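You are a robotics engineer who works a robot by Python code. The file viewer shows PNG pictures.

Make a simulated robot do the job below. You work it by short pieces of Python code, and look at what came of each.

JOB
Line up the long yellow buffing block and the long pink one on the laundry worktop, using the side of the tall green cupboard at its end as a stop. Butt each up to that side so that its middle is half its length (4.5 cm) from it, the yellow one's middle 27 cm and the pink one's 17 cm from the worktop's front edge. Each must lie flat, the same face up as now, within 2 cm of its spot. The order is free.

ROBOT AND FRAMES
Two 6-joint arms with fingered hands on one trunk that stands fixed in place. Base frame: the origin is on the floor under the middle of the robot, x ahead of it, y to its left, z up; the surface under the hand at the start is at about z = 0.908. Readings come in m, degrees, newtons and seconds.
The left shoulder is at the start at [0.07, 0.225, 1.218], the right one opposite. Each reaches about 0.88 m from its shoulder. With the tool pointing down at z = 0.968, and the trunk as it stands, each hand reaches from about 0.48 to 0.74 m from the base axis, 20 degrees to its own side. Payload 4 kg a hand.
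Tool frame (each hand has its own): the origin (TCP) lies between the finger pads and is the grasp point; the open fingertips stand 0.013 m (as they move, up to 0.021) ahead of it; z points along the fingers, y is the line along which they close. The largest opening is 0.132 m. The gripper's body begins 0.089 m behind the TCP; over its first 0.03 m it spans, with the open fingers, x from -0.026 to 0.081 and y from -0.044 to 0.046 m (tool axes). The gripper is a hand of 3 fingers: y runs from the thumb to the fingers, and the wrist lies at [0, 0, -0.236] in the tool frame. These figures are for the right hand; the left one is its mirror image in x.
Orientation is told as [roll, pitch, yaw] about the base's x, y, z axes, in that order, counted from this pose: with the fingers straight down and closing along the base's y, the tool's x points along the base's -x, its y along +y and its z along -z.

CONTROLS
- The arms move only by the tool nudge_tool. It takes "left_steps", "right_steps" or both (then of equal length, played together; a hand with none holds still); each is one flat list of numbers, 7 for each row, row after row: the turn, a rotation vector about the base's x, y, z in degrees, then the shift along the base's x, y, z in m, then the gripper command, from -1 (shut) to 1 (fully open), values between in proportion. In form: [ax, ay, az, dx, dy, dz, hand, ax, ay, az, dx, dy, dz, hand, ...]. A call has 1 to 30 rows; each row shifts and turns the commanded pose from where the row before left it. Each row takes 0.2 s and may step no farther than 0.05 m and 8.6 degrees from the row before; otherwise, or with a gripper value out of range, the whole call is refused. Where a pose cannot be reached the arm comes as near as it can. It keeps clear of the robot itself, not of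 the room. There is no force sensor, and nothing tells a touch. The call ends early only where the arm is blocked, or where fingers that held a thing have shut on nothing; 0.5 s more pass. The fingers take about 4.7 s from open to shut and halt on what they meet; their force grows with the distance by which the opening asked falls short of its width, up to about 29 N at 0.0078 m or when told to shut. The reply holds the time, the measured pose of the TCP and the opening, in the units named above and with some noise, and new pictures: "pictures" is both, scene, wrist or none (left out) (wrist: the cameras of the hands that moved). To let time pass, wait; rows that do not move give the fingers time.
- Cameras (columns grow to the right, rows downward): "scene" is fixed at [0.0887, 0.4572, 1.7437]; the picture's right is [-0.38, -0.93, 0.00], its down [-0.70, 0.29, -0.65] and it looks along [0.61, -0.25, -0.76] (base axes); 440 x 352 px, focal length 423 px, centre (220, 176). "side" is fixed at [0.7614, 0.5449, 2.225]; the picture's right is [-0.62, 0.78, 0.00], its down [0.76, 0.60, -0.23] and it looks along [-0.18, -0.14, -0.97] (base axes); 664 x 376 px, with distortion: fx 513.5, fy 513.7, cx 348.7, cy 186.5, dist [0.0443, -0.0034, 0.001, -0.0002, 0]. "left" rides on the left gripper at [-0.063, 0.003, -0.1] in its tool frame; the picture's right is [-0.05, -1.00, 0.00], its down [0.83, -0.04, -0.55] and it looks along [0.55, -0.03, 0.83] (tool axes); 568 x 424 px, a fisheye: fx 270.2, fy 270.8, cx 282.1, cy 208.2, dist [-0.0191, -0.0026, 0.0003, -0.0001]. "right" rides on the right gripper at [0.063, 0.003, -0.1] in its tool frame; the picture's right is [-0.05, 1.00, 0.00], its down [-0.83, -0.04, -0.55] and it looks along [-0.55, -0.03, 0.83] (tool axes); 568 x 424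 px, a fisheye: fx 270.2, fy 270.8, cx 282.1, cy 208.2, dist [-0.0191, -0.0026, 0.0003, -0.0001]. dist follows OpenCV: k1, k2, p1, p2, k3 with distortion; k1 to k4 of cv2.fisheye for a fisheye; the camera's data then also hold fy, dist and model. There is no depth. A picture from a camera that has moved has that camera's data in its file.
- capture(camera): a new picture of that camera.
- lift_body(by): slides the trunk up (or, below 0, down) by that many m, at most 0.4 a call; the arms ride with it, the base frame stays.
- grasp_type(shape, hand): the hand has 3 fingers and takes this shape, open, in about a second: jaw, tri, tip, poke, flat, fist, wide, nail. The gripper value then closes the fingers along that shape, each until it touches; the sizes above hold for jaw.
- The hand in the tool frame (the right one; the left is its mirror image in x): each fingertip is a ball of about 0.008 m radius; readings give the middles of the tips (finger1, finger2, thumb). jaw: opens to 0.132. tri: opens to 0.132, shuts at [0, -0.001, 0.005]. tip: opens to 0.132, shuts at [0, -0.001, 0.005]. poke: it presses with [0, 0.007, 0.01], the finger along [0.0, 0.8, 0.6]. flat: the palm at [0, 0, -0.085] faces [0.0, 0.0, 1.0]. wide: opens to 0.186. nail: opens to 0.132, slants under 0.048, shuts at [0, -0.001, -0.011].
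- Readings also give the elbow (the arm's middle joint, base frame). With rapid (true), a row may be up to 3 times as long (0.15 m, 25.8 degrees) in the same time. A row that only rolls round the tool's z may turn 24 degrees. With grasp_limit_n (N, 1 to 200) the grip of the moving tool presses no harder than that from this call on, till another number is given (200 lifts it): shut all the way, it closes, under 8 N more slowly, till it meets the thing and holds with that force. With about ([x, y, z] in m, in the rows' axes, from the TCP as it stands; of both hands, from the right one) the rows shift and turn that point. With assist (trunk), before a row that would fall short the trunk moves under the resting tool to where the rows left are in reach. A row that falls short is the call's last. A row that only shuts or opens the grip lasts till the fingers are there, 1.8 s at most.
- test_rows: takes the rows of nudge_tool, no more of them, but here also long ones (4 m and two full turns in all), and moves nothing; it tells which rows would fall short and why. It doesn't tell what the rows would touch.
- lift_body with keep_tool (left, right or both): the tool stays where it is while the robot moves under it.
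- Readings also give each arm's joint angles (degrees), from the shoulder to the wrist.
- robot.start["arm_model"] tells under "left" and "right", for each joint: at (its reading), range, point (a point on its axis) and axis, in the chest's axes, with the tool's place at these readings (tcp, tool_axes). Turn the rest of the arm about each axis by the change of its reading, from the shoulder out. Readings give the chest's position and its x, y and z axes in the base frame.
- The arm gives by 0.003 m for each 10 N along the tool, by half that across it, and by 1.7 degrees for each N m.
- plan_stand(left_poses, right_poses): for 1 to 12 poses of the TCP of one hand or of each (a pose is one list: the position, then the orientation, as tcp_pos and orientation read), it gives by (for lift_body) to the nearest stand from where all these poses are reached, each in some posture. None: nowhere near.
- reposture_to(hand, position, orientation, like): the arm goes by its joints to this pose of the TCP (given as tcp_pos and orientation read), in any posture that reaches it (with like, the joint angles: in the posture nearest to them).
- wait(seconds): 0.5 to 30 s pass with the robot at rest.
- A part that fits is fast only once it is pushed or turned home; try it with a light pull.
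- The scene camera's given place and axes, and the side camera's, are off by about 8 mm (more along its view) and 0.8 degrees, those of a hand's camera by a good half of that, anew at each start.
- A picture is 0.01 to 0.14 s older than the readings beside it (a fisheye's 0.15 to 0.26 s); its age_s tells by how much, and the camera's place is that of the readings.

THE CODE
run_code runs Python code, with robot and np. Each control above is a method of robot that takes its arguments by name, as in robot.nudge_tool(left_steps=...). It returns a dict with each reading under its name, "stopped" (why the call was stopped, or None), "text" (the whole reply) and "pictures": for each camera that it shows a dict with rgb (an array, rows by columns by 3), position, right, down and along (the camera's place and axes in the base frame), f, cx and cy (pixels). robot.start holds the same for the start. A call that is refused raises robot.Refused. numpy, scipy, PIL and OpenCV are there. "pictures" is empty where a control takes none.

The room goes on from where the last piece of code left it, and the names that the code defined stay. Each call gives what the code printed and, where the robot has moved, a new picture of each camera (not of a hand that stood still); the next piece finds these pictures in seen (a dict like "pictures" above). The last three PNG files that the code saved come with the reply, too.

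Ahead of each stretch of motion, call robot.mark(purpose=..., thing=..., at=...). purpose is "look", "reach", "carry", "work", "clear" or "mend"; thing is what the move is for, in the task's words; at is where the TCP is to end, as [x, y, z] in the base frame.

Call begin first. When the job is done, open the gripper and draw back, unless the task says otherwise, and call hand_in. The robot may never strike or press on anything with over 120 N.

Request:
begin()

```text
The code runs in /workdir/runs/start0.
time: 0.0
left_tcp_pos: [0.6597, 0.2249, 1.1109]
left_orientation: [0.0, 0.0, 0.0]
left_grip_width: 0.1319
left_shape: jaw
left_fingertips: [[-0.0118, 0.074, 0.0049], [0.0117, 0.0737, 0.0049], [0.0001, -0.0752, 0.0039]]
left_joint angles: [134.7, 0.0, 0.0, 61.4, 0.0, -72.1, 89.9]
left_elbow: [0.3224, 0.2235, 1.4214]
right_tcp_pos: [0.6594, -0.2245, 1.1132]
right_orientation: [0.0, 0.0, -0.1]
right_grip_width: 0.1319
right_shape: jaw
right_fingertips: [[0.0123, 0.0738, 0.0053], [-0.012, 0.0739, 0.0045], [0.0, -0.0751, 0.0032]]
right_joint angles: [134.6, 0.0, 0.0, 61.2, 0.0, -72.3, -90.0]
right_elbow: [0.3211, -0.2245, 1.4224]
trunk travel left (down, up): [-0.751, 0.089]
chest position: [0.0237, -0.0, 1.2175]
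chest axes: [[0.9998, 0.0, -0.0193], [0.0, 1.0, 0.0], [0.0193, 0.0, 0.9998]]
at 0 s; pictures: scene, right, left, side
```

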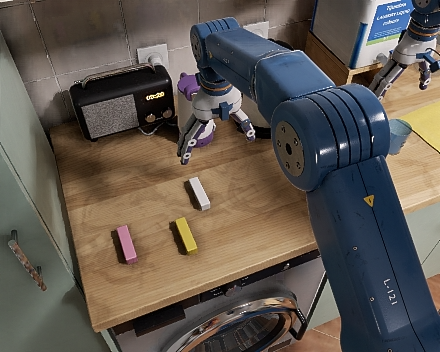

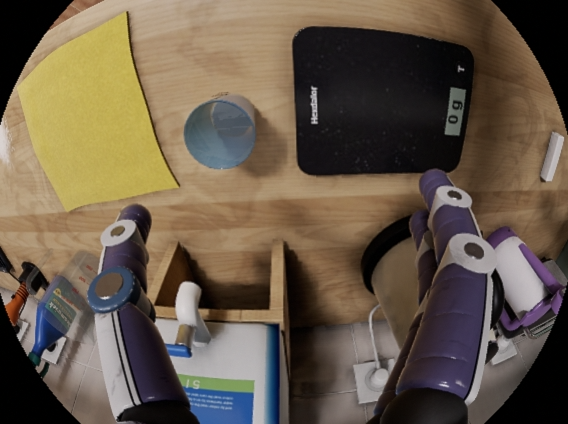

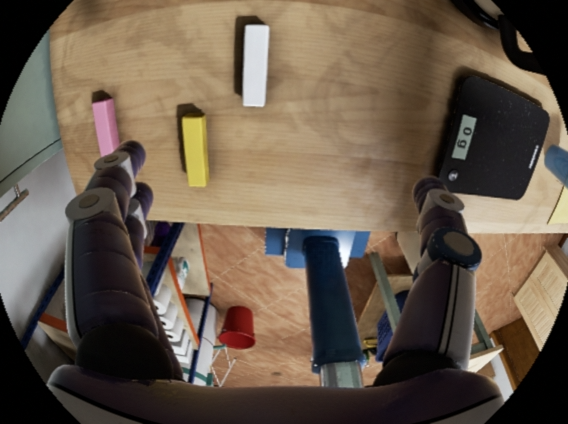

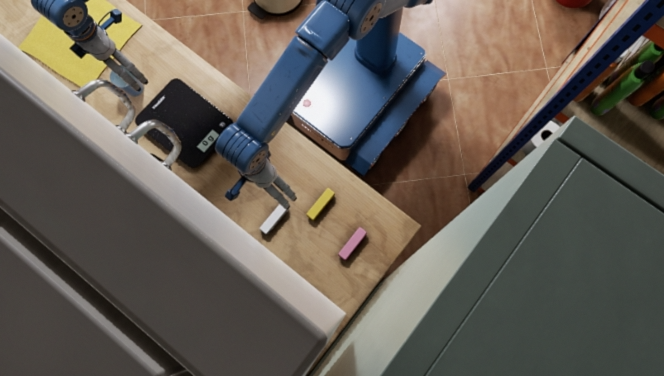

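```python
from PIL import Image
import cv2
S=robot.start
print({k:v for k,v in S.items() if k not in('pictures','text')})
for k,p in S['pictures'].items():
    print(k,{a:b for a,b in p.items() if a!='rgb'},p['rgb'].shape)
def save(p,name,box=None,s=3):
    im=Image.fromarray(p['rgb'])
    if box: im=im.crop(box)
    im.resize((im.width*s,im.height*s),Image.BICUBIC).save(name)
save(S['pictures']['scene'],'scene.png',(0,100,280,352),4)
save(S['pictures']['side'],'side.png',(220,130,480,376),4)
save(S['pictures']['left'],'left.png',(0,0,340,260),4)
```

```text
{'stopped': None, 'time': 0.0, 'left_tcp_pos': [0.6597, 0.2249, 1.1109], 'left_orientation': [0.0, 0.0, 0.0], 'left_grip_width': 0.1319, 'left_shape': 'jaw', 'left_fingertips': [[-0.0118, 0.074, 0.0049], [0.0117, 0.0737, 0.0049], [0.0001, -0.0752, 0.0039]], 'left_joint angles': [134.7, 0.0, 0.0, 61.4, 0.0, -72.1, 89.9], 'left_elbow': [0.3224, 0.2235, 1.4214], 'right_tcp_pos': [0.6594, -0.2245, 1.1132], 'right_orientation': [0.0, 0.0, -0.1], 'right_grip_width': 0.1319, 'right_shape': 'jaw', 'right_fingertips': [[0.0123, 0.0738, 0.0053], [-0.012, 0.0739, 0.0045], [0.0, -0.0751, 0.0032]], 'right_joint angles': [134.6, 0.0, 0.0, 61.2, 0.0, -72.3, -90.0], 'right_elbow': [0.3211, -0.2245, 1.4224], 'trunk travel left (down, up)': [-0.751, 0.089], 'chest position': [0.0237, -0.0, 1.2175], 'chest axes': [[0.9998, 0.0, -0.0193], [0.0, 1.0, 0.0], [0.0193, 0.0, 0.9998]], 'arm_model': {'left': {'at': [134.68, 0.04, 0.0, 61.44, 0.0, -72.11, 89.93], 'range': [[-66.0, 170.0], [-23.0, 147.0], [0.0, 0.0], [2.0, 144.0], [-164.0, 164.0], [-115.0, 115.0], [-172.0, 172.0]], 'point': [[0.0464, 0.155, 0.0013], [0.0464, 0.225, 0.0013], [0.1139, 0.2251, 0.0707], [0.2929, 0.2252, 0.2116], [0.3988, 0.2253, 0.2131], [0.6066, 0.2254, 0.1548], [0.6088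, 0.2253, 0.0999]], 'axis': [[0.0, -1.0, 0.0], [-0.7167, 0.0, 0.6974], [0.0, 0.0, 0.0], [-0.0005, 1.0, -0.0005], [-0.9629, -0.0004, 0.2698], [0.0005, -1.0, 0.0005], [-0.039, 0.0005, 0.9992]], 'slides': [False, False, False, False, False, False, False], 'tcp': [0.6159, 0.2253, -0.0813], 'tool_axes': [[-0.9992, 0.0008, -0.039], [0.0008, 1.0, -0.0005], [0.039, -0.0005, -0.9992]]}, 'right': {'at': [134.6, -0.02, 0.0, 61.23, 0.02, -72.31, -89.98], 'range': [[-66.0, 170.0], [-23.0, 147.0], [0.0, 0.0], [2.0, 144.0], [-164.0, 164.0], [-115.0, 115.0], [-172.0, 172.0]], 'point': [[0.0464, -0.155, 0.0013], [0.0464, -0.225, 0.0013], [0.114, -0.225, 0.0706], [0.2932, -0.2249, 0.2113], [0.3991, -0.2249, 0.213], [0.6071, -0.2248, 0.1553], [0.6091, -0.2248, 0.1003]], 'axis': [[0.0, -1.0, 0.0], [0.7158, 0.0, -0.6983], [0.0, 0.0, 0.0], [-0.0003, 1.0, -0.0003], [0.9635, 0.0002, -0.2675], [0.0002, -1.0, -0.0001], [0.0379, 0.0001, -0.9993]], 'slides': [False, False, False, False, False, False, False], 'tcp': [0.616, -0.2248, -0.0809], 'tool_axes': [[-0.9993, 0.0002, -0.0379], [0.0002, 1.0, 0.0001], [0.0379, 0.0001, -0.9993]]}}}
scene {'position': array([0.0887, 0.4572, 1.7437]), 'right': array([-0.3796, -0.9251,  0.    ]), 'down': array([-0.6996,  0.2871, -0.6543]), 'along': array([ 0.6054, -0.2484, -0.7562]), 'f': 423.2, 'cx': 220.0, 'cy': 176.0, 'age_s': 0.112} (352, 440, 3)
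right {'position': array([ 0.5979, -0.2222,  1.2128]), 'right': array([0.0537, 0.9985, 0.0012]), 'down': array([ 0.8312, -0.0453,  0.5541]), 'along': array([ 0.5534, -0.0287, -0.8325]), 'f': 270.2, 'cx': 282.1, 'cy': 208.2, 'fy': 270.8, 'dist': array([-0.0191, -0.0026,  0.0003, -0.0001]), 'model': 'fisheye', 'age_s': 0.202} (424, 568, 3)
left {'position': array([0.7226, 0.2287, 1.2121]), 'right': array([ 5.180e-02, -9.987e-01, -2.000e-04]), 'down': array([-0.83  , -0.0431,  0.556 ]), 'along': array([-0.5553, -0.0286, -0.8312]), 'f': 270.2, 'cx': 282.1, 'cy': 208.2, 'fy': 270.8, 'dist': array([-0.0191, -0.0026,  0.0003, -0.0001]), 'model': 'fisheye', 'age_s': 0.19} (424, 568, 3)
side {'position': array([0.7614, 0.5449, 2.225 ]), 'right': array([-0.621 ,  0.7838,  0.    ]), 'down': array([ 0.7627,  0.6043, -0.2303]), 'along': array([-0.1805, -0.143 , -0.9731]), 'f': 513.5, 'cx': 348.7, 'cy': 186.5, 'fy': 513.7, 'dist': array([ 0.0443, -0.0034,  0.001 , -0.0002,  0.    ]), 'model': 'radial', 'age_s': 0.115} (376, 664, 3)
at 0 s; pictures: scene.png, side.png, left.png
```

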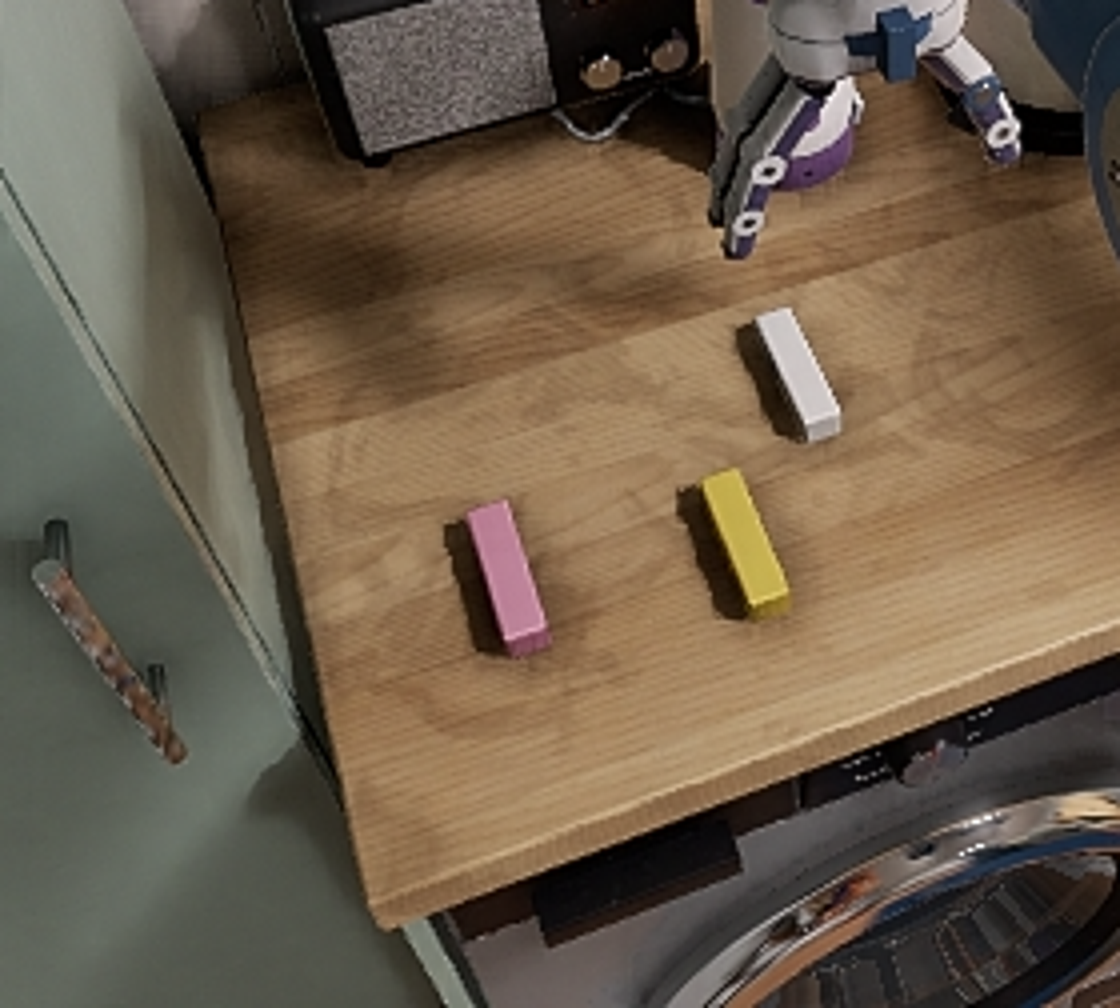

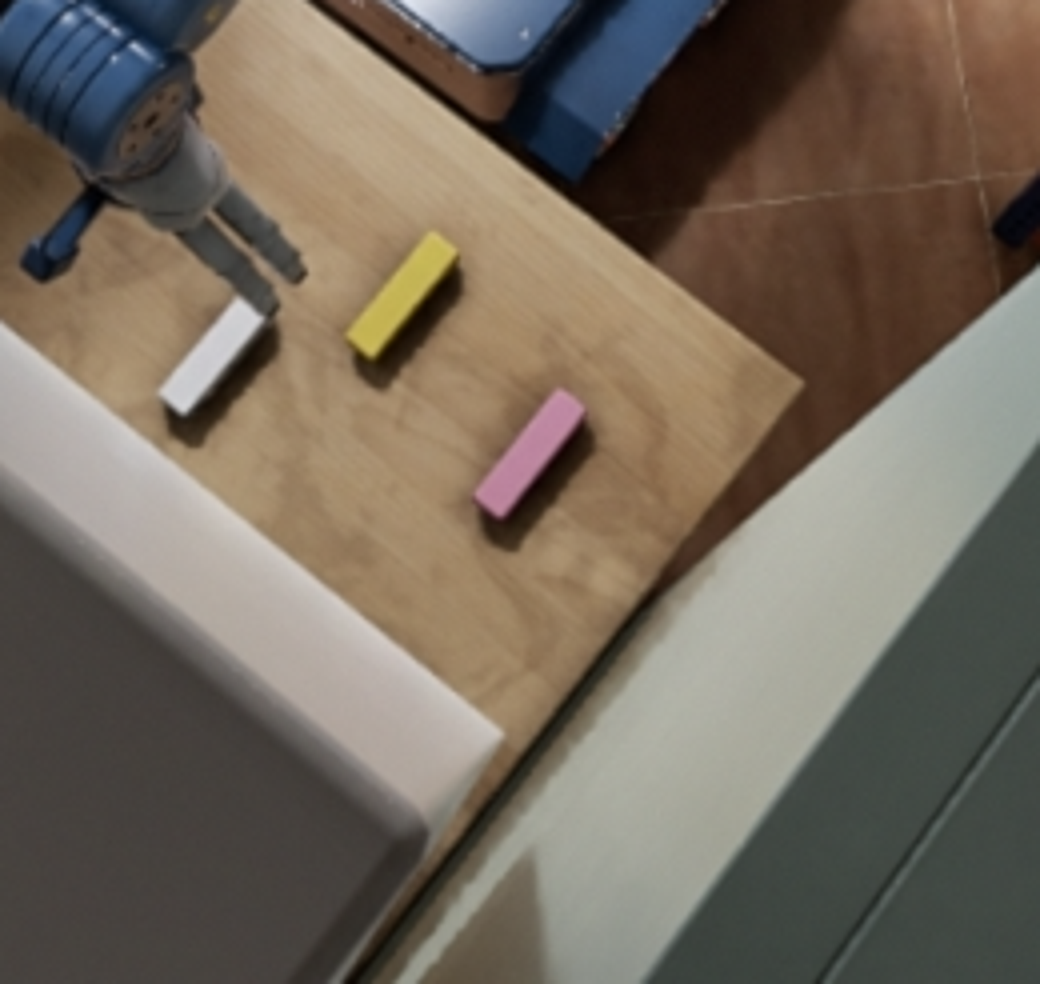

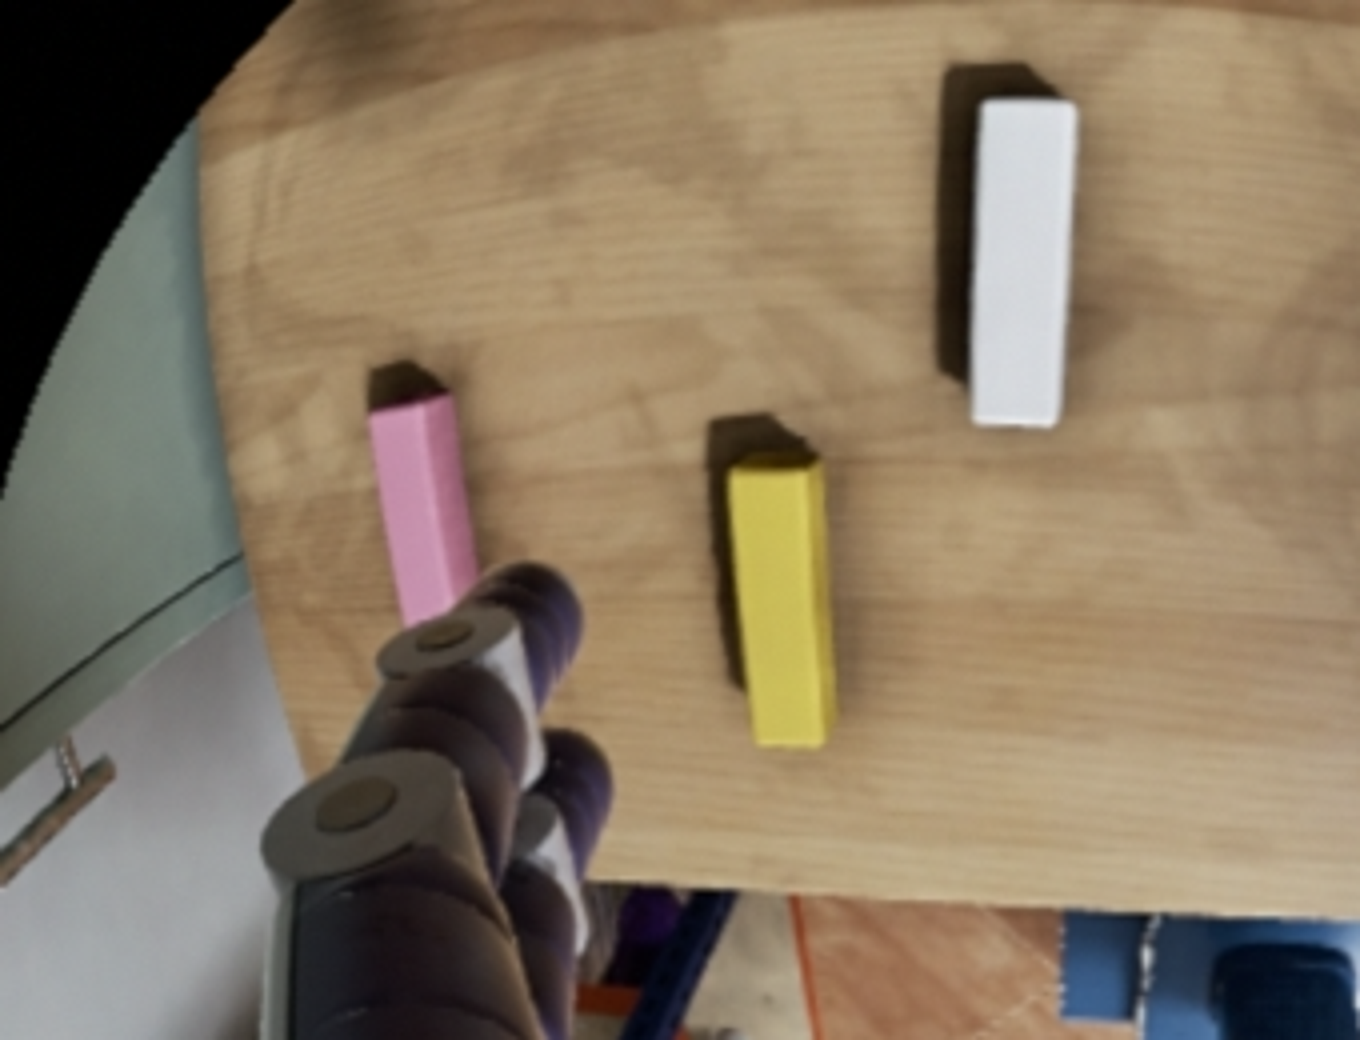

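```python
def ray(p,u,v):
    f=p['f'];fy=p.get('fy',f)
    K=np.array([[f,0,p['cx']],[0,fy,p['cy']],[0,0,1.]])
    pt=np.array([[[u,v]]],float)
    m=p.get('model')
    if m=='fisheye':
        xd=(u-p['cx'])/f; yd=(v-p['cy'])/fy; td=np.hypot(xd,yd); t=td; k=p['dist']
        for i in range(20):
            t=td/(1+k[0]*t**2+k[1]*t**4+k[2]*t**6+k[3]*t**8)
        c=np.array([np.sin(t)*xd/td,np.sin(t)*yd/td,np.cos(t)])
    elif m=='radial':
        x,y=cv2.undistortPoints(pt,K,np.array(p['dist']))[0,0]; c=np.array([x,y,1])
    else: c=np.array([(u-p['cx'])/f,(v-p['cy'])/fy,1])
    d=c[0]*p['right']+c[1]*p['down']+c[2]*p['along']
    return np.array(p['position']),d/np.linalg.norm(d)
def onz(p,u,v,z):
    o,d=ray(p,u,v); return o+d*(z-o[2])/d[2]
def proj(p,X):
    X=np.atleast_2d(X)-p['position']
    c=np.stack([X@p['right'],X@p['down'],X@p['along']],-1)
    f=p['f'];fy=p.get('fy',f);m=p.get('model')
    if m=='fisheye':
        r=np.hypot(c[:,0],c[:,1]);t=np.arctan2(r,c[:,2]);k=p['dist']
        td=t*(1+k[0]*t**2+k[1]*t**4+k[2]*t**6+k[3]*t**8)
        x=td*c[:,0]/r;y=td*c[:,1]/r
    else:
        x=c[:,0]/c[:,2];y=c[:,1]/c[:,2]
        if m=='radial':
            k1,k2,p1,p2,k3=p['dist'];r2=x*x+y*y;s=1+k1*r2+k2*r2**2+k3*r2**3
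            x,y=x*s+2*p1*x*y+p2*(r2+2*x*x),y*s+p1*(r2+2*y*y)+2*p2*x*y
    return np.stack([x*f+p['cx'],y*fy+p['cy']],-1)
def ortho(p,z,xr=(0.35,0.95),yr=(0.15,0.75),res=0.0006,grid=0.05):
    xs=np.arange(xr[1],xr[0],-res);ys=np.arange(yr[1],yr[0],-res)
    X,Y=np.meshgrid(xs,ys,indexing='ij')
    uv=proj(p,np.stack([X.ravel(),Y.ravel(),np.full(X.size,z)],-1)).astype(np.float32)
    im=cv2.remap(p['rgb'],uv[:,0].reshape(X.shape),uv[:,1].reshape(X.shape),cv2.INTER_CUBIC)
    im=np.ascontiguousarray(im)
    if grid:
        ov=im.copy()
        for g in np.arange(np.ceil(xr[0]/grid)*grid,xr[1],grid):
            r=int(round((xr[1]-g)/res));cv2.line(ov,(0,r),(im.shape[1],r),(0,255,255),1);cv2.putText(im,'%.2f'%g,(2,r-2),0,0.45,(255,0,0),1);cv2.putText(ov,'%.2f'%g,(2,r-2),0,0.45,(255,0,0),1)
        for g in np.arange(np.ceil(yr[0]/grid)*grid,yr[1],grid):
            c=int(round((yr[1]-g)/res));cv2.line(ov,(c,0),(c,im.shape[0]),(0,255,255),1);cv2.putText(im,'%.2f'%g,(c+2,12),0,0.45,(255,0,0),1);cv2.putText(ov,'%.2f'%g,(c+2,12),0,0.45,(255,0,0),1)
        im=cv2.addWeighted(im,0.7,ov,0.3,0)
    return im
P=S['pictures']
for k in ['scene','side','left']:
    Image.fromarray(ortho(P[k],0.908)).save(f'o_{k}.png')
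def tri(obs):
    A=np.zeros((3,3));b=np.zeros(3)
    for p,u,v in obs:
        o,d=ray(p,u,v);M=np.eye(3)-np.outer(d,d);A+=M;b+=M@o
    return np.linalg.solve(A,b)
np.set_printoptions(precision=4,suppress=True)
sc=lambda x,y:(P['scene'],(x+.5)/4-.5,(y+.5)/4-.5+100)
sd=lambda x,y:(P['side'],(x+.5)/4-.5+220,(y+.5)/4-.5+130)
lf=lambda x,y:(P['left'],(x+.5)/4-.5,(y+.5)/4-.5)
C={'Y far-left':[sc(700,478),sd(372,361),lf(729,470)],'Y far-right':[sc(737,468),sd(346,340),lf(805,468)],
'Y near-left':[sc(752,604),sd(459,253),lf(756,745)],'Y near-right':[sc(789,592),sd(433,231),lf(824,745)],
'P far-left':[sc(467,511),sd(501,520),lf(369,412)],'P far-right':[sc(506,500),sd(474,499),lf(418,402)],
'P near-left':[sc(505,641),sd(586,410)],'P near-right':[sc(547,627),sd(560,388)],
'W far-left':[sc(755,317),sd(183,417),lf(981,99)],'W far-right':[sc(789,308),sd(159,397),lf(1076,101)]}
for k,o in C.items():
    print(k,tri(o),[onz(*a,0.933)[:2] for a in o])
print('corner',tri([sc(373,905),sd(804,383)]),onz(*sc(373,905),.908),onz(*sd(804,383),.908))
```

```text
Y far-left [0.65   0.3372 0.936 ] [array([0.655, 0.339]), array([0.6471, 0.3373]), array([0.65  , 0.3349])]
Y far-right [0.6496 0.3152 0.935 ] [array([0.6536, 0.3168]), array([0.6469, 0.3157]), array([0.65  , 0.3127])]
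Y near-left [0.5614 0.3373 0.9338] [array([0.5641, 0.3391]), array([0.5579, 0.3366]), array([0.5631, 0.3357])]
Y near-right [0.561  0.3154 0.9331] [array([0.5635, 0.3176]), array([0.557 , 0.3143]), array([0.5638, 0.3134])]
P far-left [0.6783 0.4651 0.9331] [array([0.6838, 0.4698]), array([0.6748, 0.4641]), array([0.6786, 0.4591])]
P far-right [0.6784 0.4434 0.9328] [array([0.6828, 0.4472]), array([0.675 , 0.4427]), array([0.6792, 0.4384])]
P near-left [0.5882 0.467  0.9416] [array([0.5931, 0.4702]), array([0.5873, 0.4633])]
P near-right [0.5875 0.4448 0.942 ] [array([0.5929, 0.447 ]), array([0.5865, 0.4417])]
W far-left [0.7491 0.2681 0.9428] [array([0.7591, 0.2682]), array([0.7488, 0.2664]), array([0.7487, 0.2664])]
W far-right [0.7488 0.2464 0.9417] [array([0.758 , 0.2458]), array([0.7485, 0.2462]), array([0.7483, 0.2432])]
corner [0.4839 0.5641 0.9169] [0.4877 0.5682 0.908 ] [0.4825 0.5613 0.908 ]
at 0 s; pictures: o_scene.png, o_side.png, o_left.png
```

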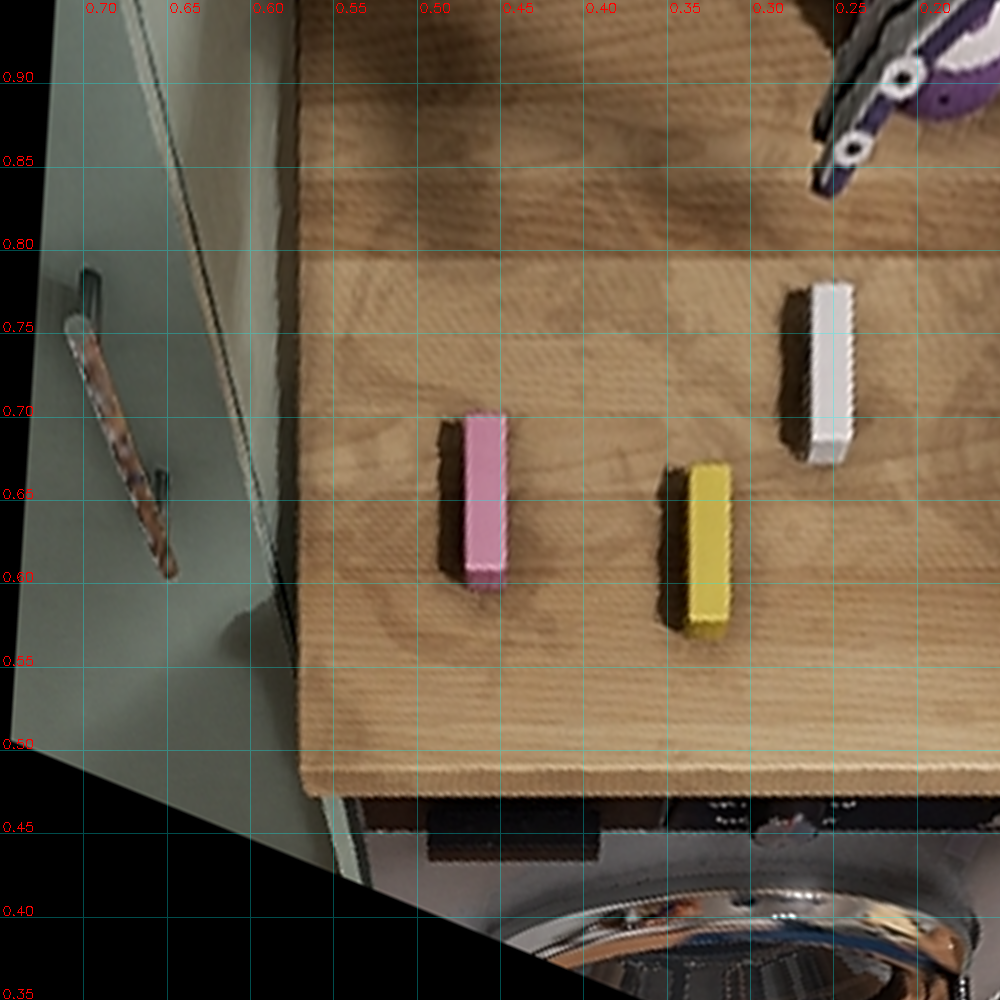

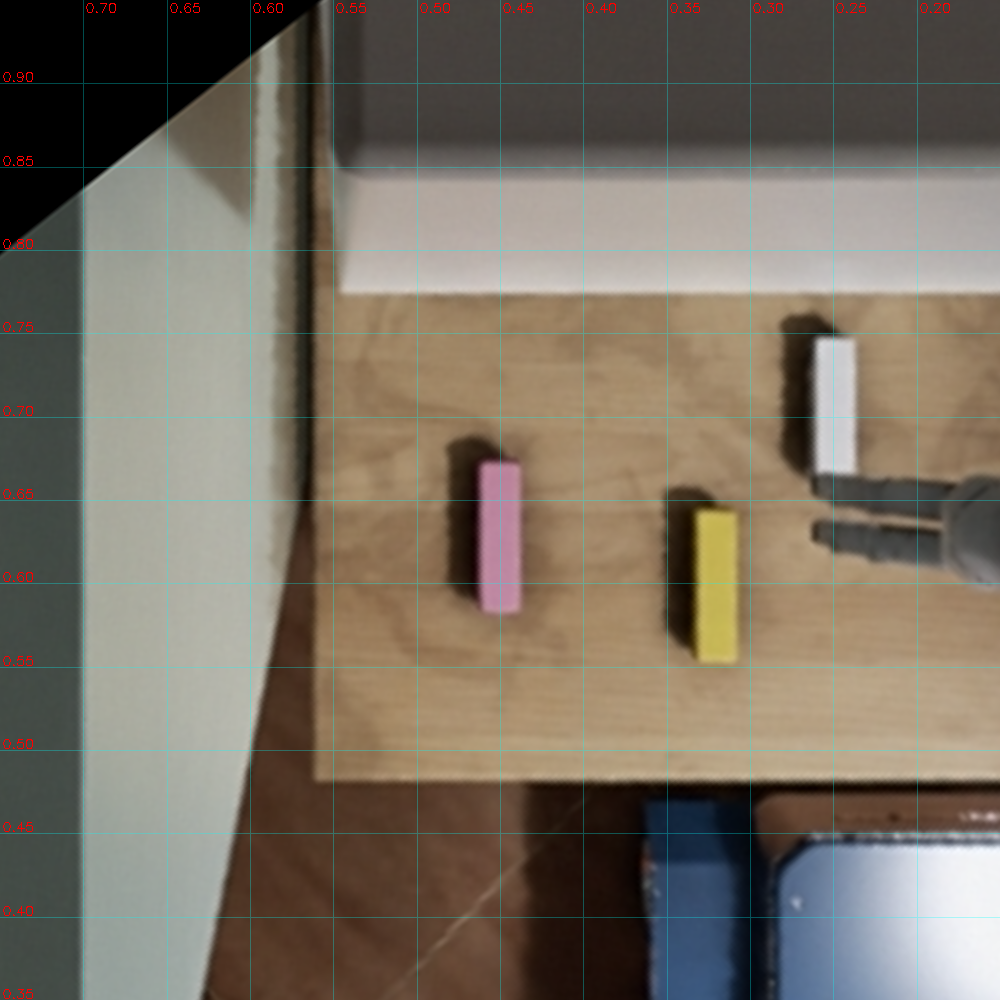

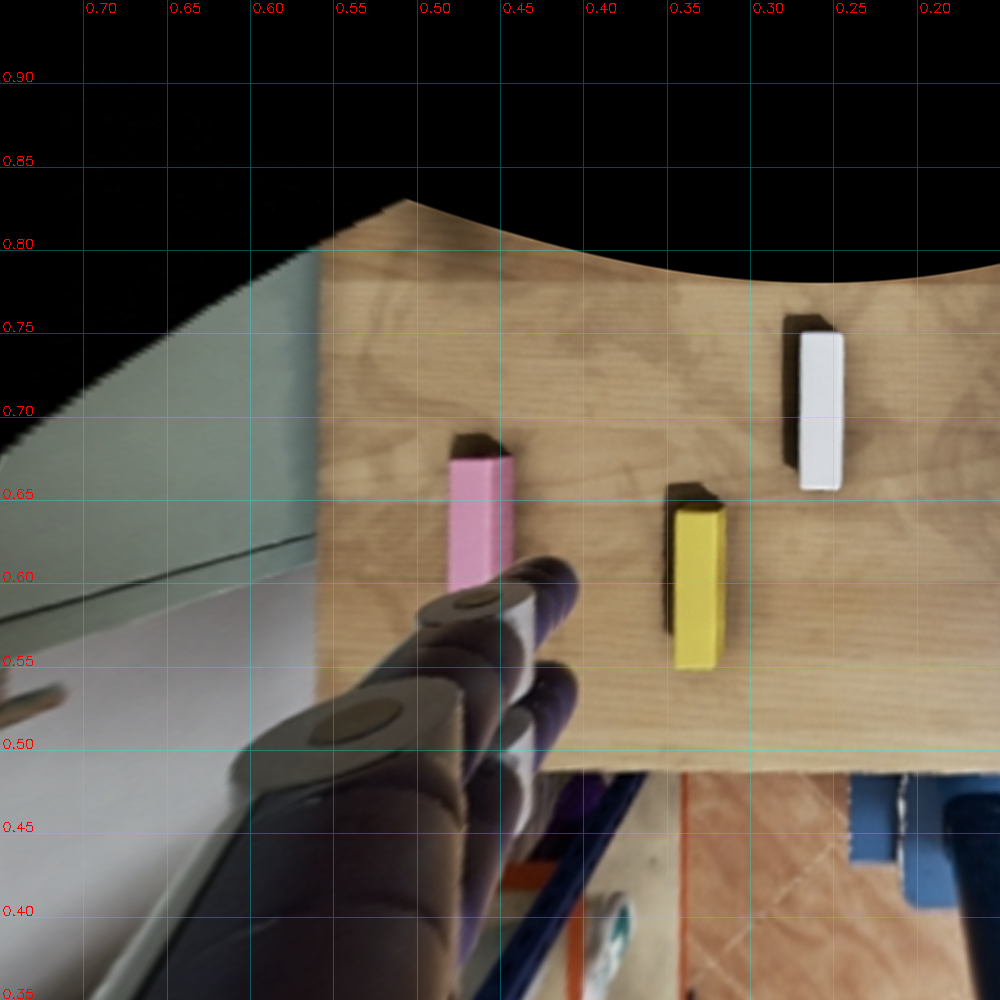

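```python
from scipy.spatial.transform import Rotation as Ro, Slerp
from scipy.optimize import least_squares
def E(ax,a): return Ro.from_euler(ax,a,degrees=True)
R0=Ro.from_matrix(np.diag([-1.,1,-1]))
def rpy(R): return R.as_euler('xyz',degrees=True)
p0=np.array(S['left_tcp_pos'])
def longrows(poses,g=0):
    rows=[]
    for (pa,Ra),(pb,Rb) in zip(poses[:-1],poses[1:]):
        rows+=list((Rb*Ra.inv()).as_rotvec(degrees=True))+list(np.array(pb)-np.array(pa))+[g]
    return [float(x) for x in rows]
for a in (16,19,22,25):
    Rp=E('y',15);Rq=E('y',-a)*E('z',-90)*Rp
    poses=[(p0,Ro.identity()),([0.62,0.325,0.99],Rp),([0.62,0.325,0.933],Rp),([0.62,0.33,0.99],Rp),([0.745,0.50,0.97],Rq),([0.745,0.52,0.931],Rq)]
    r=robot.test_rows(left_steps=longrows(poses))
    print(a,rpy(Rq),r['text'])
r=robot.capture(camera='scene');print(r['text'],r.keys())
```

```text
16 [ 16.5341  14.4061 -85.776 ] left hand would fall short: row 4, 5 (row 4: the arm is stretched; short by 0.015 m and 5.0 degrees; no clear posture reaches the last pose from here; it does with the tool turned by [22.0, -21.0, 1.0] degrees about the base axes; with assist the robot looks for a place from which the rows are in reach)
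left fingertips at the last pose, as now bent (base frame): [[0.817, 0.51, 0.945], [0.815, 0.533, 0.951], [0.673, 0.521, 0.908]]
19 [ 19.6198  14.1652 -85.0144] left hand would fall short: row 5 (row 5: the arm is stretched; short by 0.012 m and 0.0 degrees; the last pose is in reach with the trunk moved by -0.05 m; with assist the robot looks for a place from which the rows are in reach)
left fingertips at the last pose, as now bent (base frame): [[0.816, 0.51, 0.949], [0.814, 0.533, 0.955], [0.674, 0.521, 0.905]]
22 [ 22.6985  13.8849 -84.2681] every row is in reach
left fingertips at the last pose, as now bent (base frame): [[0.815, 0.51, 0.953], [0.813, 0.533, 0.959], [0.676, 0.521, 0.901]]
25 [ 25.7693  13.5663 -83.5393] every row is in reach
left fingertips at the last pose, as now bent (base frame): [[0.814, 0.51, 0.957], [0.812, 0.533, 0.962], [0.677, 0.521, 0.897]]
taken dict_keys(['stopped', 'text', 'taken', 'pictures'])
at 0 s; pictures: scene, side
```

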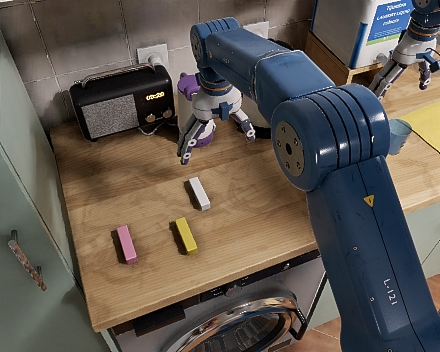

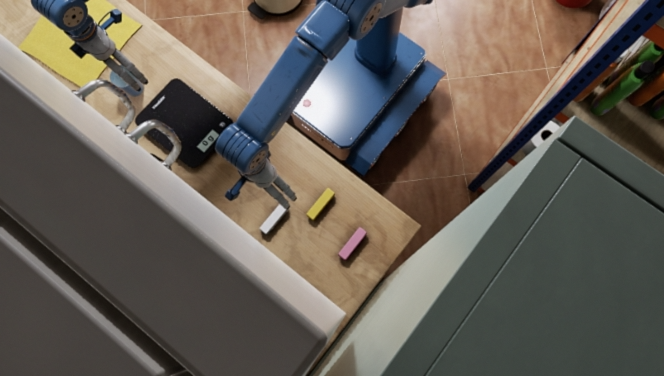

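```python
def avgcap(cam,n=6):
    ps=[robot.capture(camera=cam)['pictures'][cam] for i in range(n)]
    p=dict(ps[0]);p['rgbf']=np.mean([q['rgb'].astype(np.float32) for q in ps],0);p['rgb']=p['rgbf'].round().astype(np.uint8)
    for k in('position','right','down','along'): p[k]=np.mean([q[k] for q in ps],0)
    p['sd']=np.std([q['position'] for q in ps],0)
    return p
A0={c:avgcap(c) for c in('scene','side','left')}
print(A0['left']['position'],A0['left']['sd'])
gv=lambda w: float(np.clip(2*w/0.132-1,-1,1))
cmd={'p':p0.copy(),'R':Ro.identity(),'g':1.0}
def mkrows(path):
    rows=[];p,R=cmd['p'],cmd['R']
    for q,Q,g in path:
        rv=(Q*R.inv()).as_rotvec(degrees=True);d=np.array(q)-p
        assert np.linalg.norm(rv)<8.6 and np.linalg.norm(d)<0.05,(rv,d)
        rows+=[float(x) for x in list(rv)+list(d)+[g]];p,R=np.array(q),Q
    return rows
def line(q,Q,n,g=None,frm=None,ease=True):
    p,R=frm if frm else (cmd['p'],cmd['R'])
    g=cmd['g'] if g is None else g
    rv=(Q*R.inv()).as_rotvec();out=[]
    for i in range(1,n+1):
        s=i/n
        if ease: s=0.5*s+0.5*(3*s*s-2*s**3)
        out.append((np.array(p)+(np.array(q)-np.array(p))*s,Ro.from_rotvec(rv*s)*R,g))
    return out
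log=[]
def run(path,**kw):
    r=robot.nudge_tool(left_steps=mkrows(path),**kw)
    cmd['p'],cmd['R'],cmd['g']=np.array(path[-1][0]),path[-1][1],path[-1][2]
    log.append(r)
    print('stopped',r['stopped'],'cmd',cmd['p'],rpy(cmd['R']))
    print('\n'.join(l for l in r['text'].split('\n') if not l.startswith('right')))
    return r
Rp=E('y',15)
pre=np.array([0.622,0.324,0.975])
path=line(pre,Rp,14,gv(0.046))
print(robot.test_rows(left_steps=mkrows(path))['text'])
robot.mark(purpose='reach',thing='long yellow buffing block',at=[0.621,0.324,0.933])
r=run(path)
A1={c:avgcap(c) for c in('scene','side','left')}
save(A1['left'],'left.png',None,2)
Image.fromarray(ortho(A1['left'],0.930,(0.45,0.80),(0.22,0.62),0.0004,0.02)).save('o_left.png')
save(A1['scene'],'scene.png',(80,120,280,300),5)
```

```text
[0.7226 0.2287 1.2121] [0. 0. 0.]
every row is in reach
left fingertips at the last pose, as now bent (base frame): [[0.631, 0.398, 0.969], [0.608, 0.398, 0.975], [0.62, 0.249, 0.973]]
stopped None cmd [0.622 0.324 0.975] [ 0. 15.  0.]
time: 3.3
left_tcp_pos: [0.6226, 0.3241, 0.9744]
left_orientation: [-0.4, 15.0, -0.2]
left_grip_width: 0.0457
left_shape: jaw
left_fingertips: [[-0.0121, 0.0319, 0.0051], [0.012, 0.0314, 0.0043], [-0.0006, -0.0321, 0.0051]]
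left_joint angles: [116.9, 10.8, 0.0, 53.7, -7.0, -76.7, 83.3]
left_elbow: [0.3665, 0.286, 1.3353]
left joints allow a turn about the tool's z of: [250.0, -90.0]
trunk travel left (down, up): [-0.751, 0.089]
chest position: [0.0232, 0.0003, 1.2175]
chest axes: [[0.9998, 0.0, -0.0194], [0.0, 1.0, -0.0003], [0.0194, 0.0003, 0.9998]]
at 3 s; pictures: scene, left, side, left.png, o_left.png, scene.png
```

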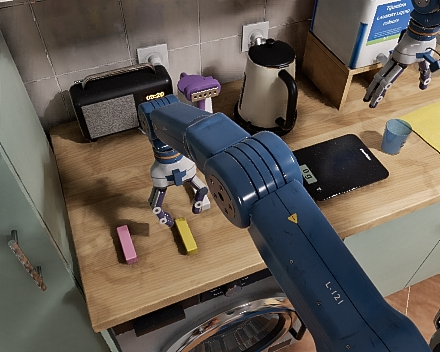

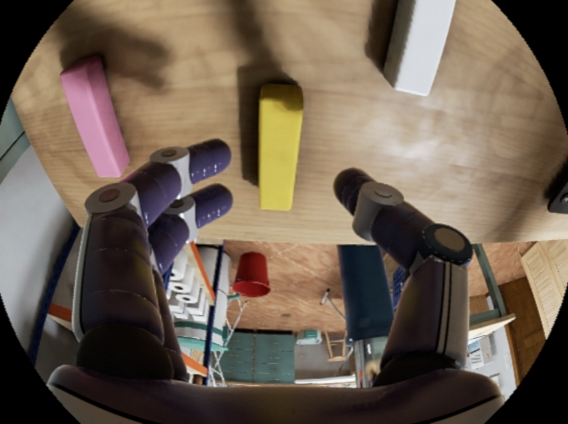

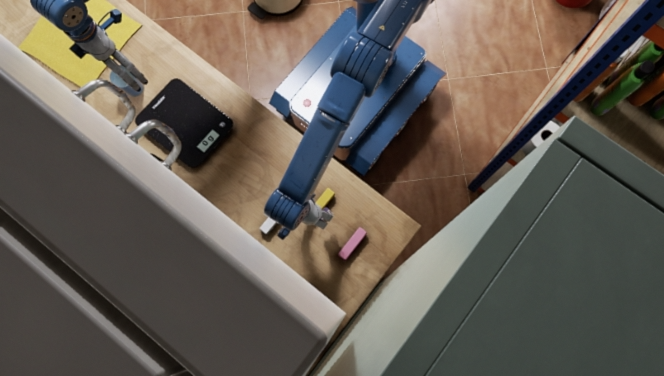

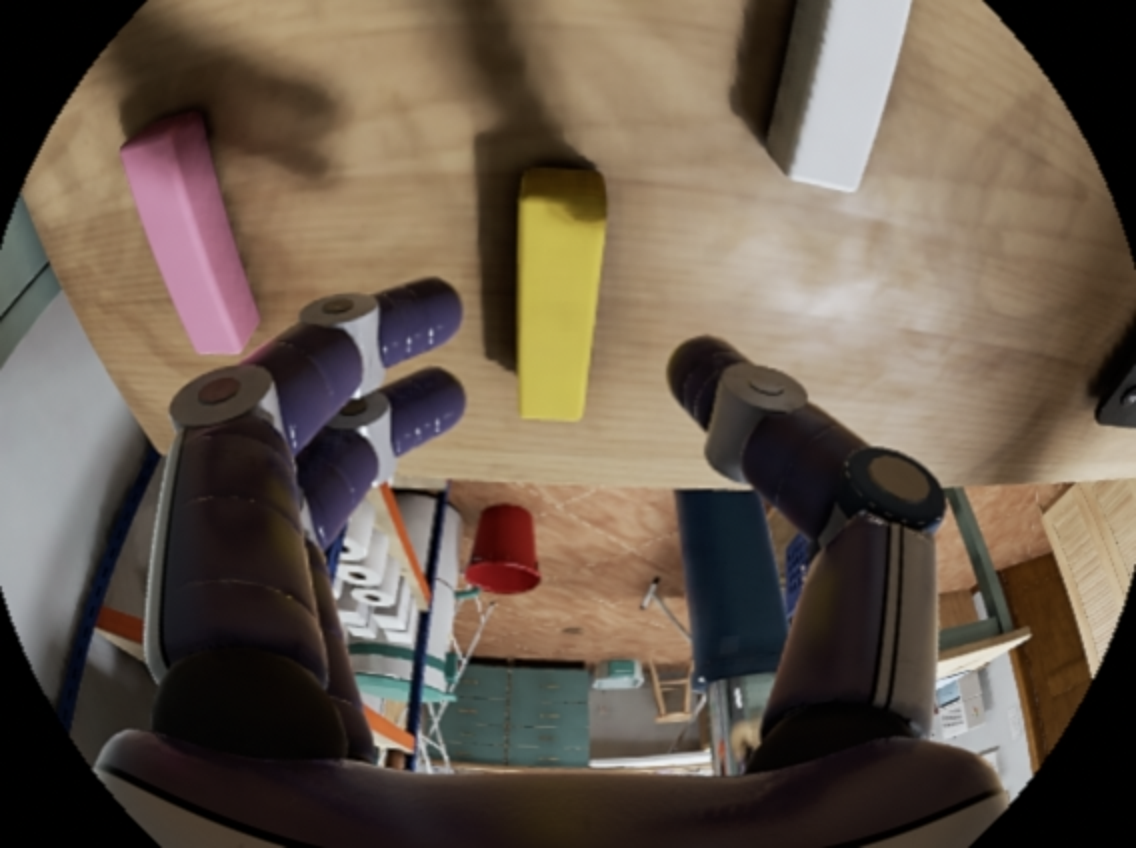

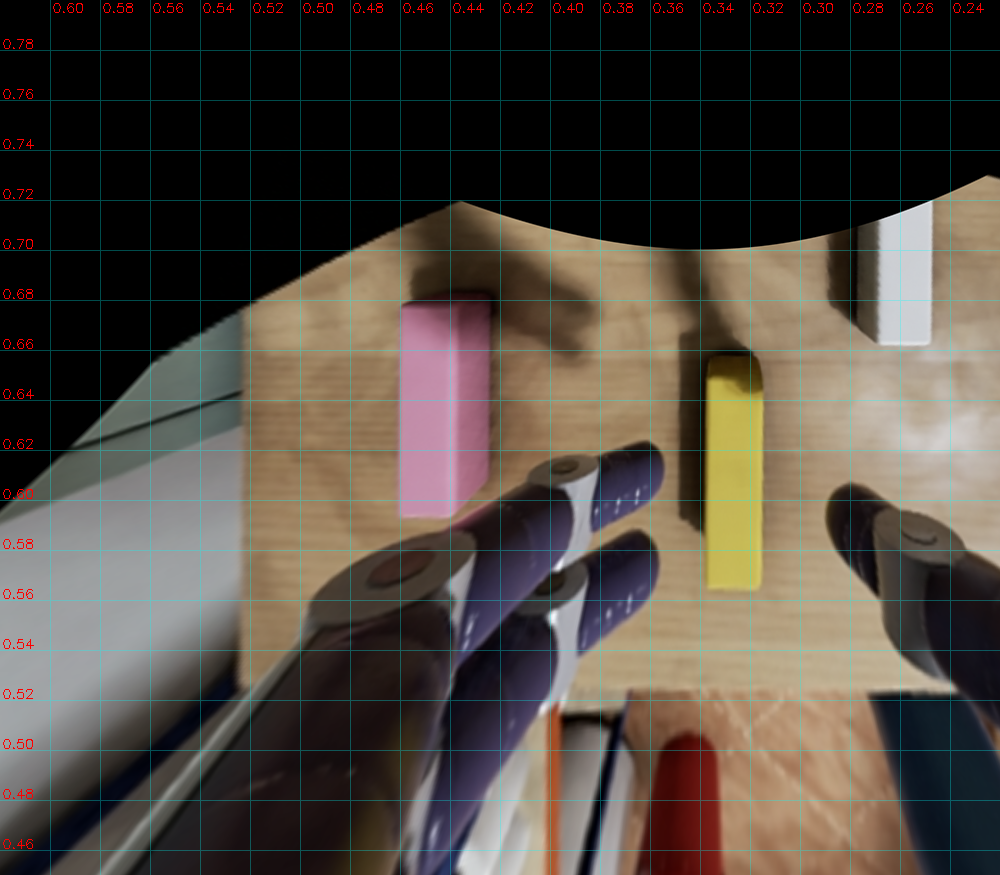

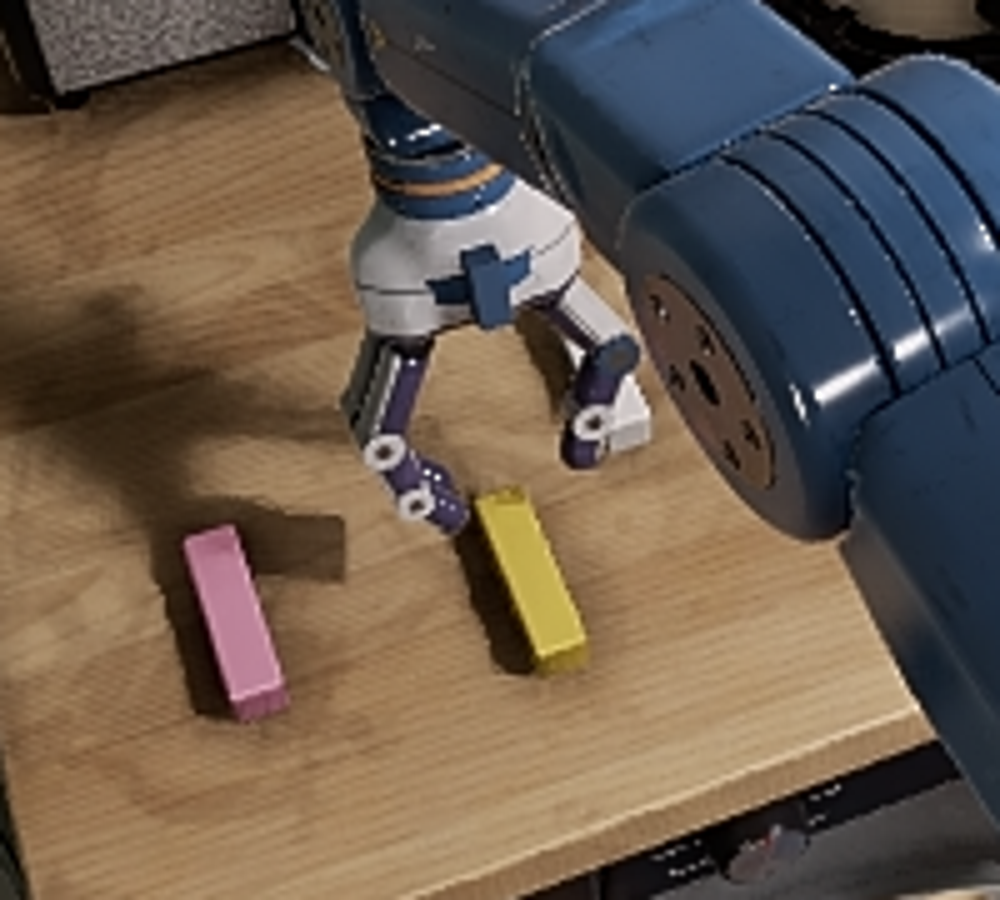

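```python
from scipy.ndimage import map_coordinates, gaussian_filter
views={'scene':A0['scene'],'side':A0['side'],'l0':A0['left'],'l1':A1['left']}
def corr(p,c):
    B=np.stack([p['right'],p['down'],p['along']],1)
    B2=B@Ro.from_rotvec(np.radians(c[3:6])).as_matrix()
    q=dict(p);q['position']=p['position']+B@c[:3];q['right'],q['down'],q['along']=B2.T
    return q
par={'scene':np.zeros(6),'side':np.zeros(6),'left':np.zeros(6),'l0':np.zeros(6),'l1':np.zeros(6),
 'Y':np.array([0.606,0.326,0.]),'P':np.array([0.634,0.452,0.]),'W':np.array([0.704,0.256,0.]),'dim':np.array([0.022,0.022]),
 'tab':np.array([0.908,0.486,0.562,0.]),'cup':np.array([0.624,0.579,0.606,0.0])}
sig={'scene':[.006,.006,.01,.6,.6,.6],'side':[.006,.006,.01,.6,.6,.6],'left':[.003,.003,.005,.35,.35,.35],'l0':[.0004]*3+[.08]*3,'l1':[.0004]*3+[.08]*3,
 'Y':[1,1,10],'P':[1,1,10],'W':[1,1,10],'dim':[1,1],'tab':[.002,1,1,.3],'cup':[1,1,1,.002]}
prior={k:v.copy() for k,v in par.items()}
def cam(par,v):
    if v.startswith('l'): return corr(corr(views[v],par['left']),par[v])
    return corr(views[v],par['scene' if v.startswith('scene') else 'side'])
def bpt(par,b,sx,sy,sz):
    c=par[b];a=np.radians(c[2]);W,H=par['dim']
    return np.array([c[0]+sx*.045*np.cos(a)-sy*W/2*np.sin(a),c[1]+sx*.045*np.sin(a)+sy*W/2*np.cos(a),par['tab'][0]+sz*H])
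def room(par,x,y,z):
    a=np.radians(par['tab'][3]);dx,dy=x-0.6,y-0.5
    return np.array([0.6+dx*np.cos(a)-dy*np.sin(a),0.5+dx*np.sin(a)+dy*np.cos(a),z])
def seg(par,e):
    t=e[0]
    if t=='b': return bpt(par,e[1],*e[2]),bpt(par,e[1],*e[3])
    z,xf,ye,_=par['tab'];xs,yw,xd,dd=par['cup']
    if t=='front': return room(par,xf,e[1],z),room(par,xf,e[2],z)
    if t=='end': return room(par,e[1],ye,z),room(par,e[2],ye,z)
    if t=='seam': return room(par,xs,yw,e[1]),room(par,xs,yw,e[2])
    if t=='door': return room(par,xd,yw+dd,e[1]),room(par,xd,yw+dd,e[2])
def pack(par): return np.concatenate([par[k] for k in par])
def unpack(x):
    o={};i=0
    for k in par: n=len(par[k]);o[k]=x[i:i+n];i+=n
    return o
l1=lambda x,y:('l1',(x+.5)/2-.5,(y+.5)/2-.5)
pts=[]
for k,o in C.items():
    b=k[0];sx=1 if 'far' in k else -1;sy=1 if 'left' in k else -1
    for v,a in zip(('scene','side','l0'),o): pts.append((v,a[1],a[2],b,(sx,sy,1)))
pts+=[l1(521,418)+('Y',(-1,1,1)),l1(583,420)+('Y',(-1,-1,1)),l1(120,150)+('P',(1,1,1)),l1(198,353)+('P',(-1,1,1)),l1(241,354)+('P',(-1,-1,1)),l1(260,320)+('P',(-1,-1,0)),l1(789,179)+('W',(-1,1,1)),l1(857,192)+('W',(-1,-1,1))]
def pri(q): return np.concatenate([(q[k]-prior[k])/np.array(sig[k]) for k in q])
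def res0(x):
    q=unpack(x);r=[pri(q)]
    for v,u,w,b,s in pts: r.append((proj(cam(q,v),bpt(q,b,*s))[0]-[u,w])/0.6)
    for v,a in(('scene',sc(373,905)),('side',sd(804,383))): r.append((proj(cam(q,v),room(q,q['tab'][1],q['tab'][2],q['tab'][0]))[0]-a[1:])/0.6)
    return np.concatenate(r)
s=least_squares(res0,pack(par),x_scale='jac');par=unpack(s.x)
for k in par: print(k,par[k])
edges=[]
top=lambda b:[('b',b,(-.8,1,1),(.8,1,1)),('b',b,(-.8,-1,1),(.8,-1,1)),('b',b,(1,-.5,1),(1,.5,1)),('b',b,(-1,-.5,1),(-1,.5,1))]
edges+=[('scene',('front',0.15,0.55)),('scene',('end',0.5,1.0)),('scene',('seam',0.93,1.3)),('scene',('door',0.95,1.3)),
 ('side',('front',0.37,0.55)),('side',('front',-0.2,0.05)),('side',('end',0.5,0.8)),('side',('door',0.8,1.7)),
 ('l0',('front',0.08,0.41)),('l0',('end',0.54,0.78)),('l0',('seam',0.90,1.02)),('l0',('door',0.90,0.98)),
 ('l1',('front',0.24,0.37)),('l1',('end',0.51,0.66)),('l1',('seam',0.905,0.935)),('l1',('door',0.905,0.94))]
def overlay(v,es,box=None,s=3,p=None):
    p=p or cam(par,v);im=cv2.resize(p['rgb'],None,fx=s,fy=s,interpolation=cv2.INTER_CUBIC)
    for e in es:
        a,b=seg(par,e);uv=(proj(p,np.linspace(a,b,14))+.5)*s-.5
        for u,w in uv: cv2.circle(im,(int(round(u)),int(round(w))),1,(255,0,0),-1)
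    if box: im=im[box[1]*s:box[3]*s,box[0]*s:box[2]*s]
    return im
def toolpose(r):
    return np.array(r['left_tcp_pos']),Ro.from_euler('xyz',r['left_orientation'],degrees=True)*R0
def drawtips(im,p,r,s):
    t,R=toolpose(r)
    for f in r['left_fingertips']:
        c=t+R.apply(f);d=c-p['position'];d/=np.linalg.norm(d);u=np.cross(d,[1,0,0]);u/=np.linalg.norm(u);w=np.cross(d,u)
        an=np.linspace(0,2*np.pi,40)
        for a,b in (proj(p,c+0.008*(np.outer(np.cos(an),u)+np.outer(np.sin(an),w)))+.5)*s-.5: cv2.circle(im,(int(round(a)),int(round(b))),1,(0,255,0),-1)
for v in('scene','side','l1'):
    im=overlay(v,[e for w,e in edges if w==v]+top('Y')+top('P')+top('W'))
    if v=='l1': drawtips(im,cam(par,v),log[0],3);im=im[:800,:1300]
    if v=='side': im=im[250:,700:1900]
    Image.fromarray(im).save(v+'.png')
```

```text
scene [ 0.0007  0.0011  0.0042 -0.3987  0.1811  0.1063]
side [ 0.0003  0.0003 -0.0161 -0.1027  0.0356  0.13  ]
left [ 0.0001  0.0014 -0.0044  0.1373  0.1642 -0.0793]
l0 [ 0.0002 -0.     -0.0001  0.0143  0.0599 -0.0249]
l1 [-0.0002  0.0001  0.     -0.0071 -0.0513  0.0208]
Y [0.6039 0.3263 0.193 ]
P [ 0.6334  0.4566 -0.3044]
W [0.7071 0.2544 0.8918]
dim [0.0227 0.0199]
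tab [ 0.9062  0.4824  0.5663 -0.    ]
cup [0.624 0.579 0.606 0.   ]
at 3 s; pictures: scene.png, side.png, l1.png
```

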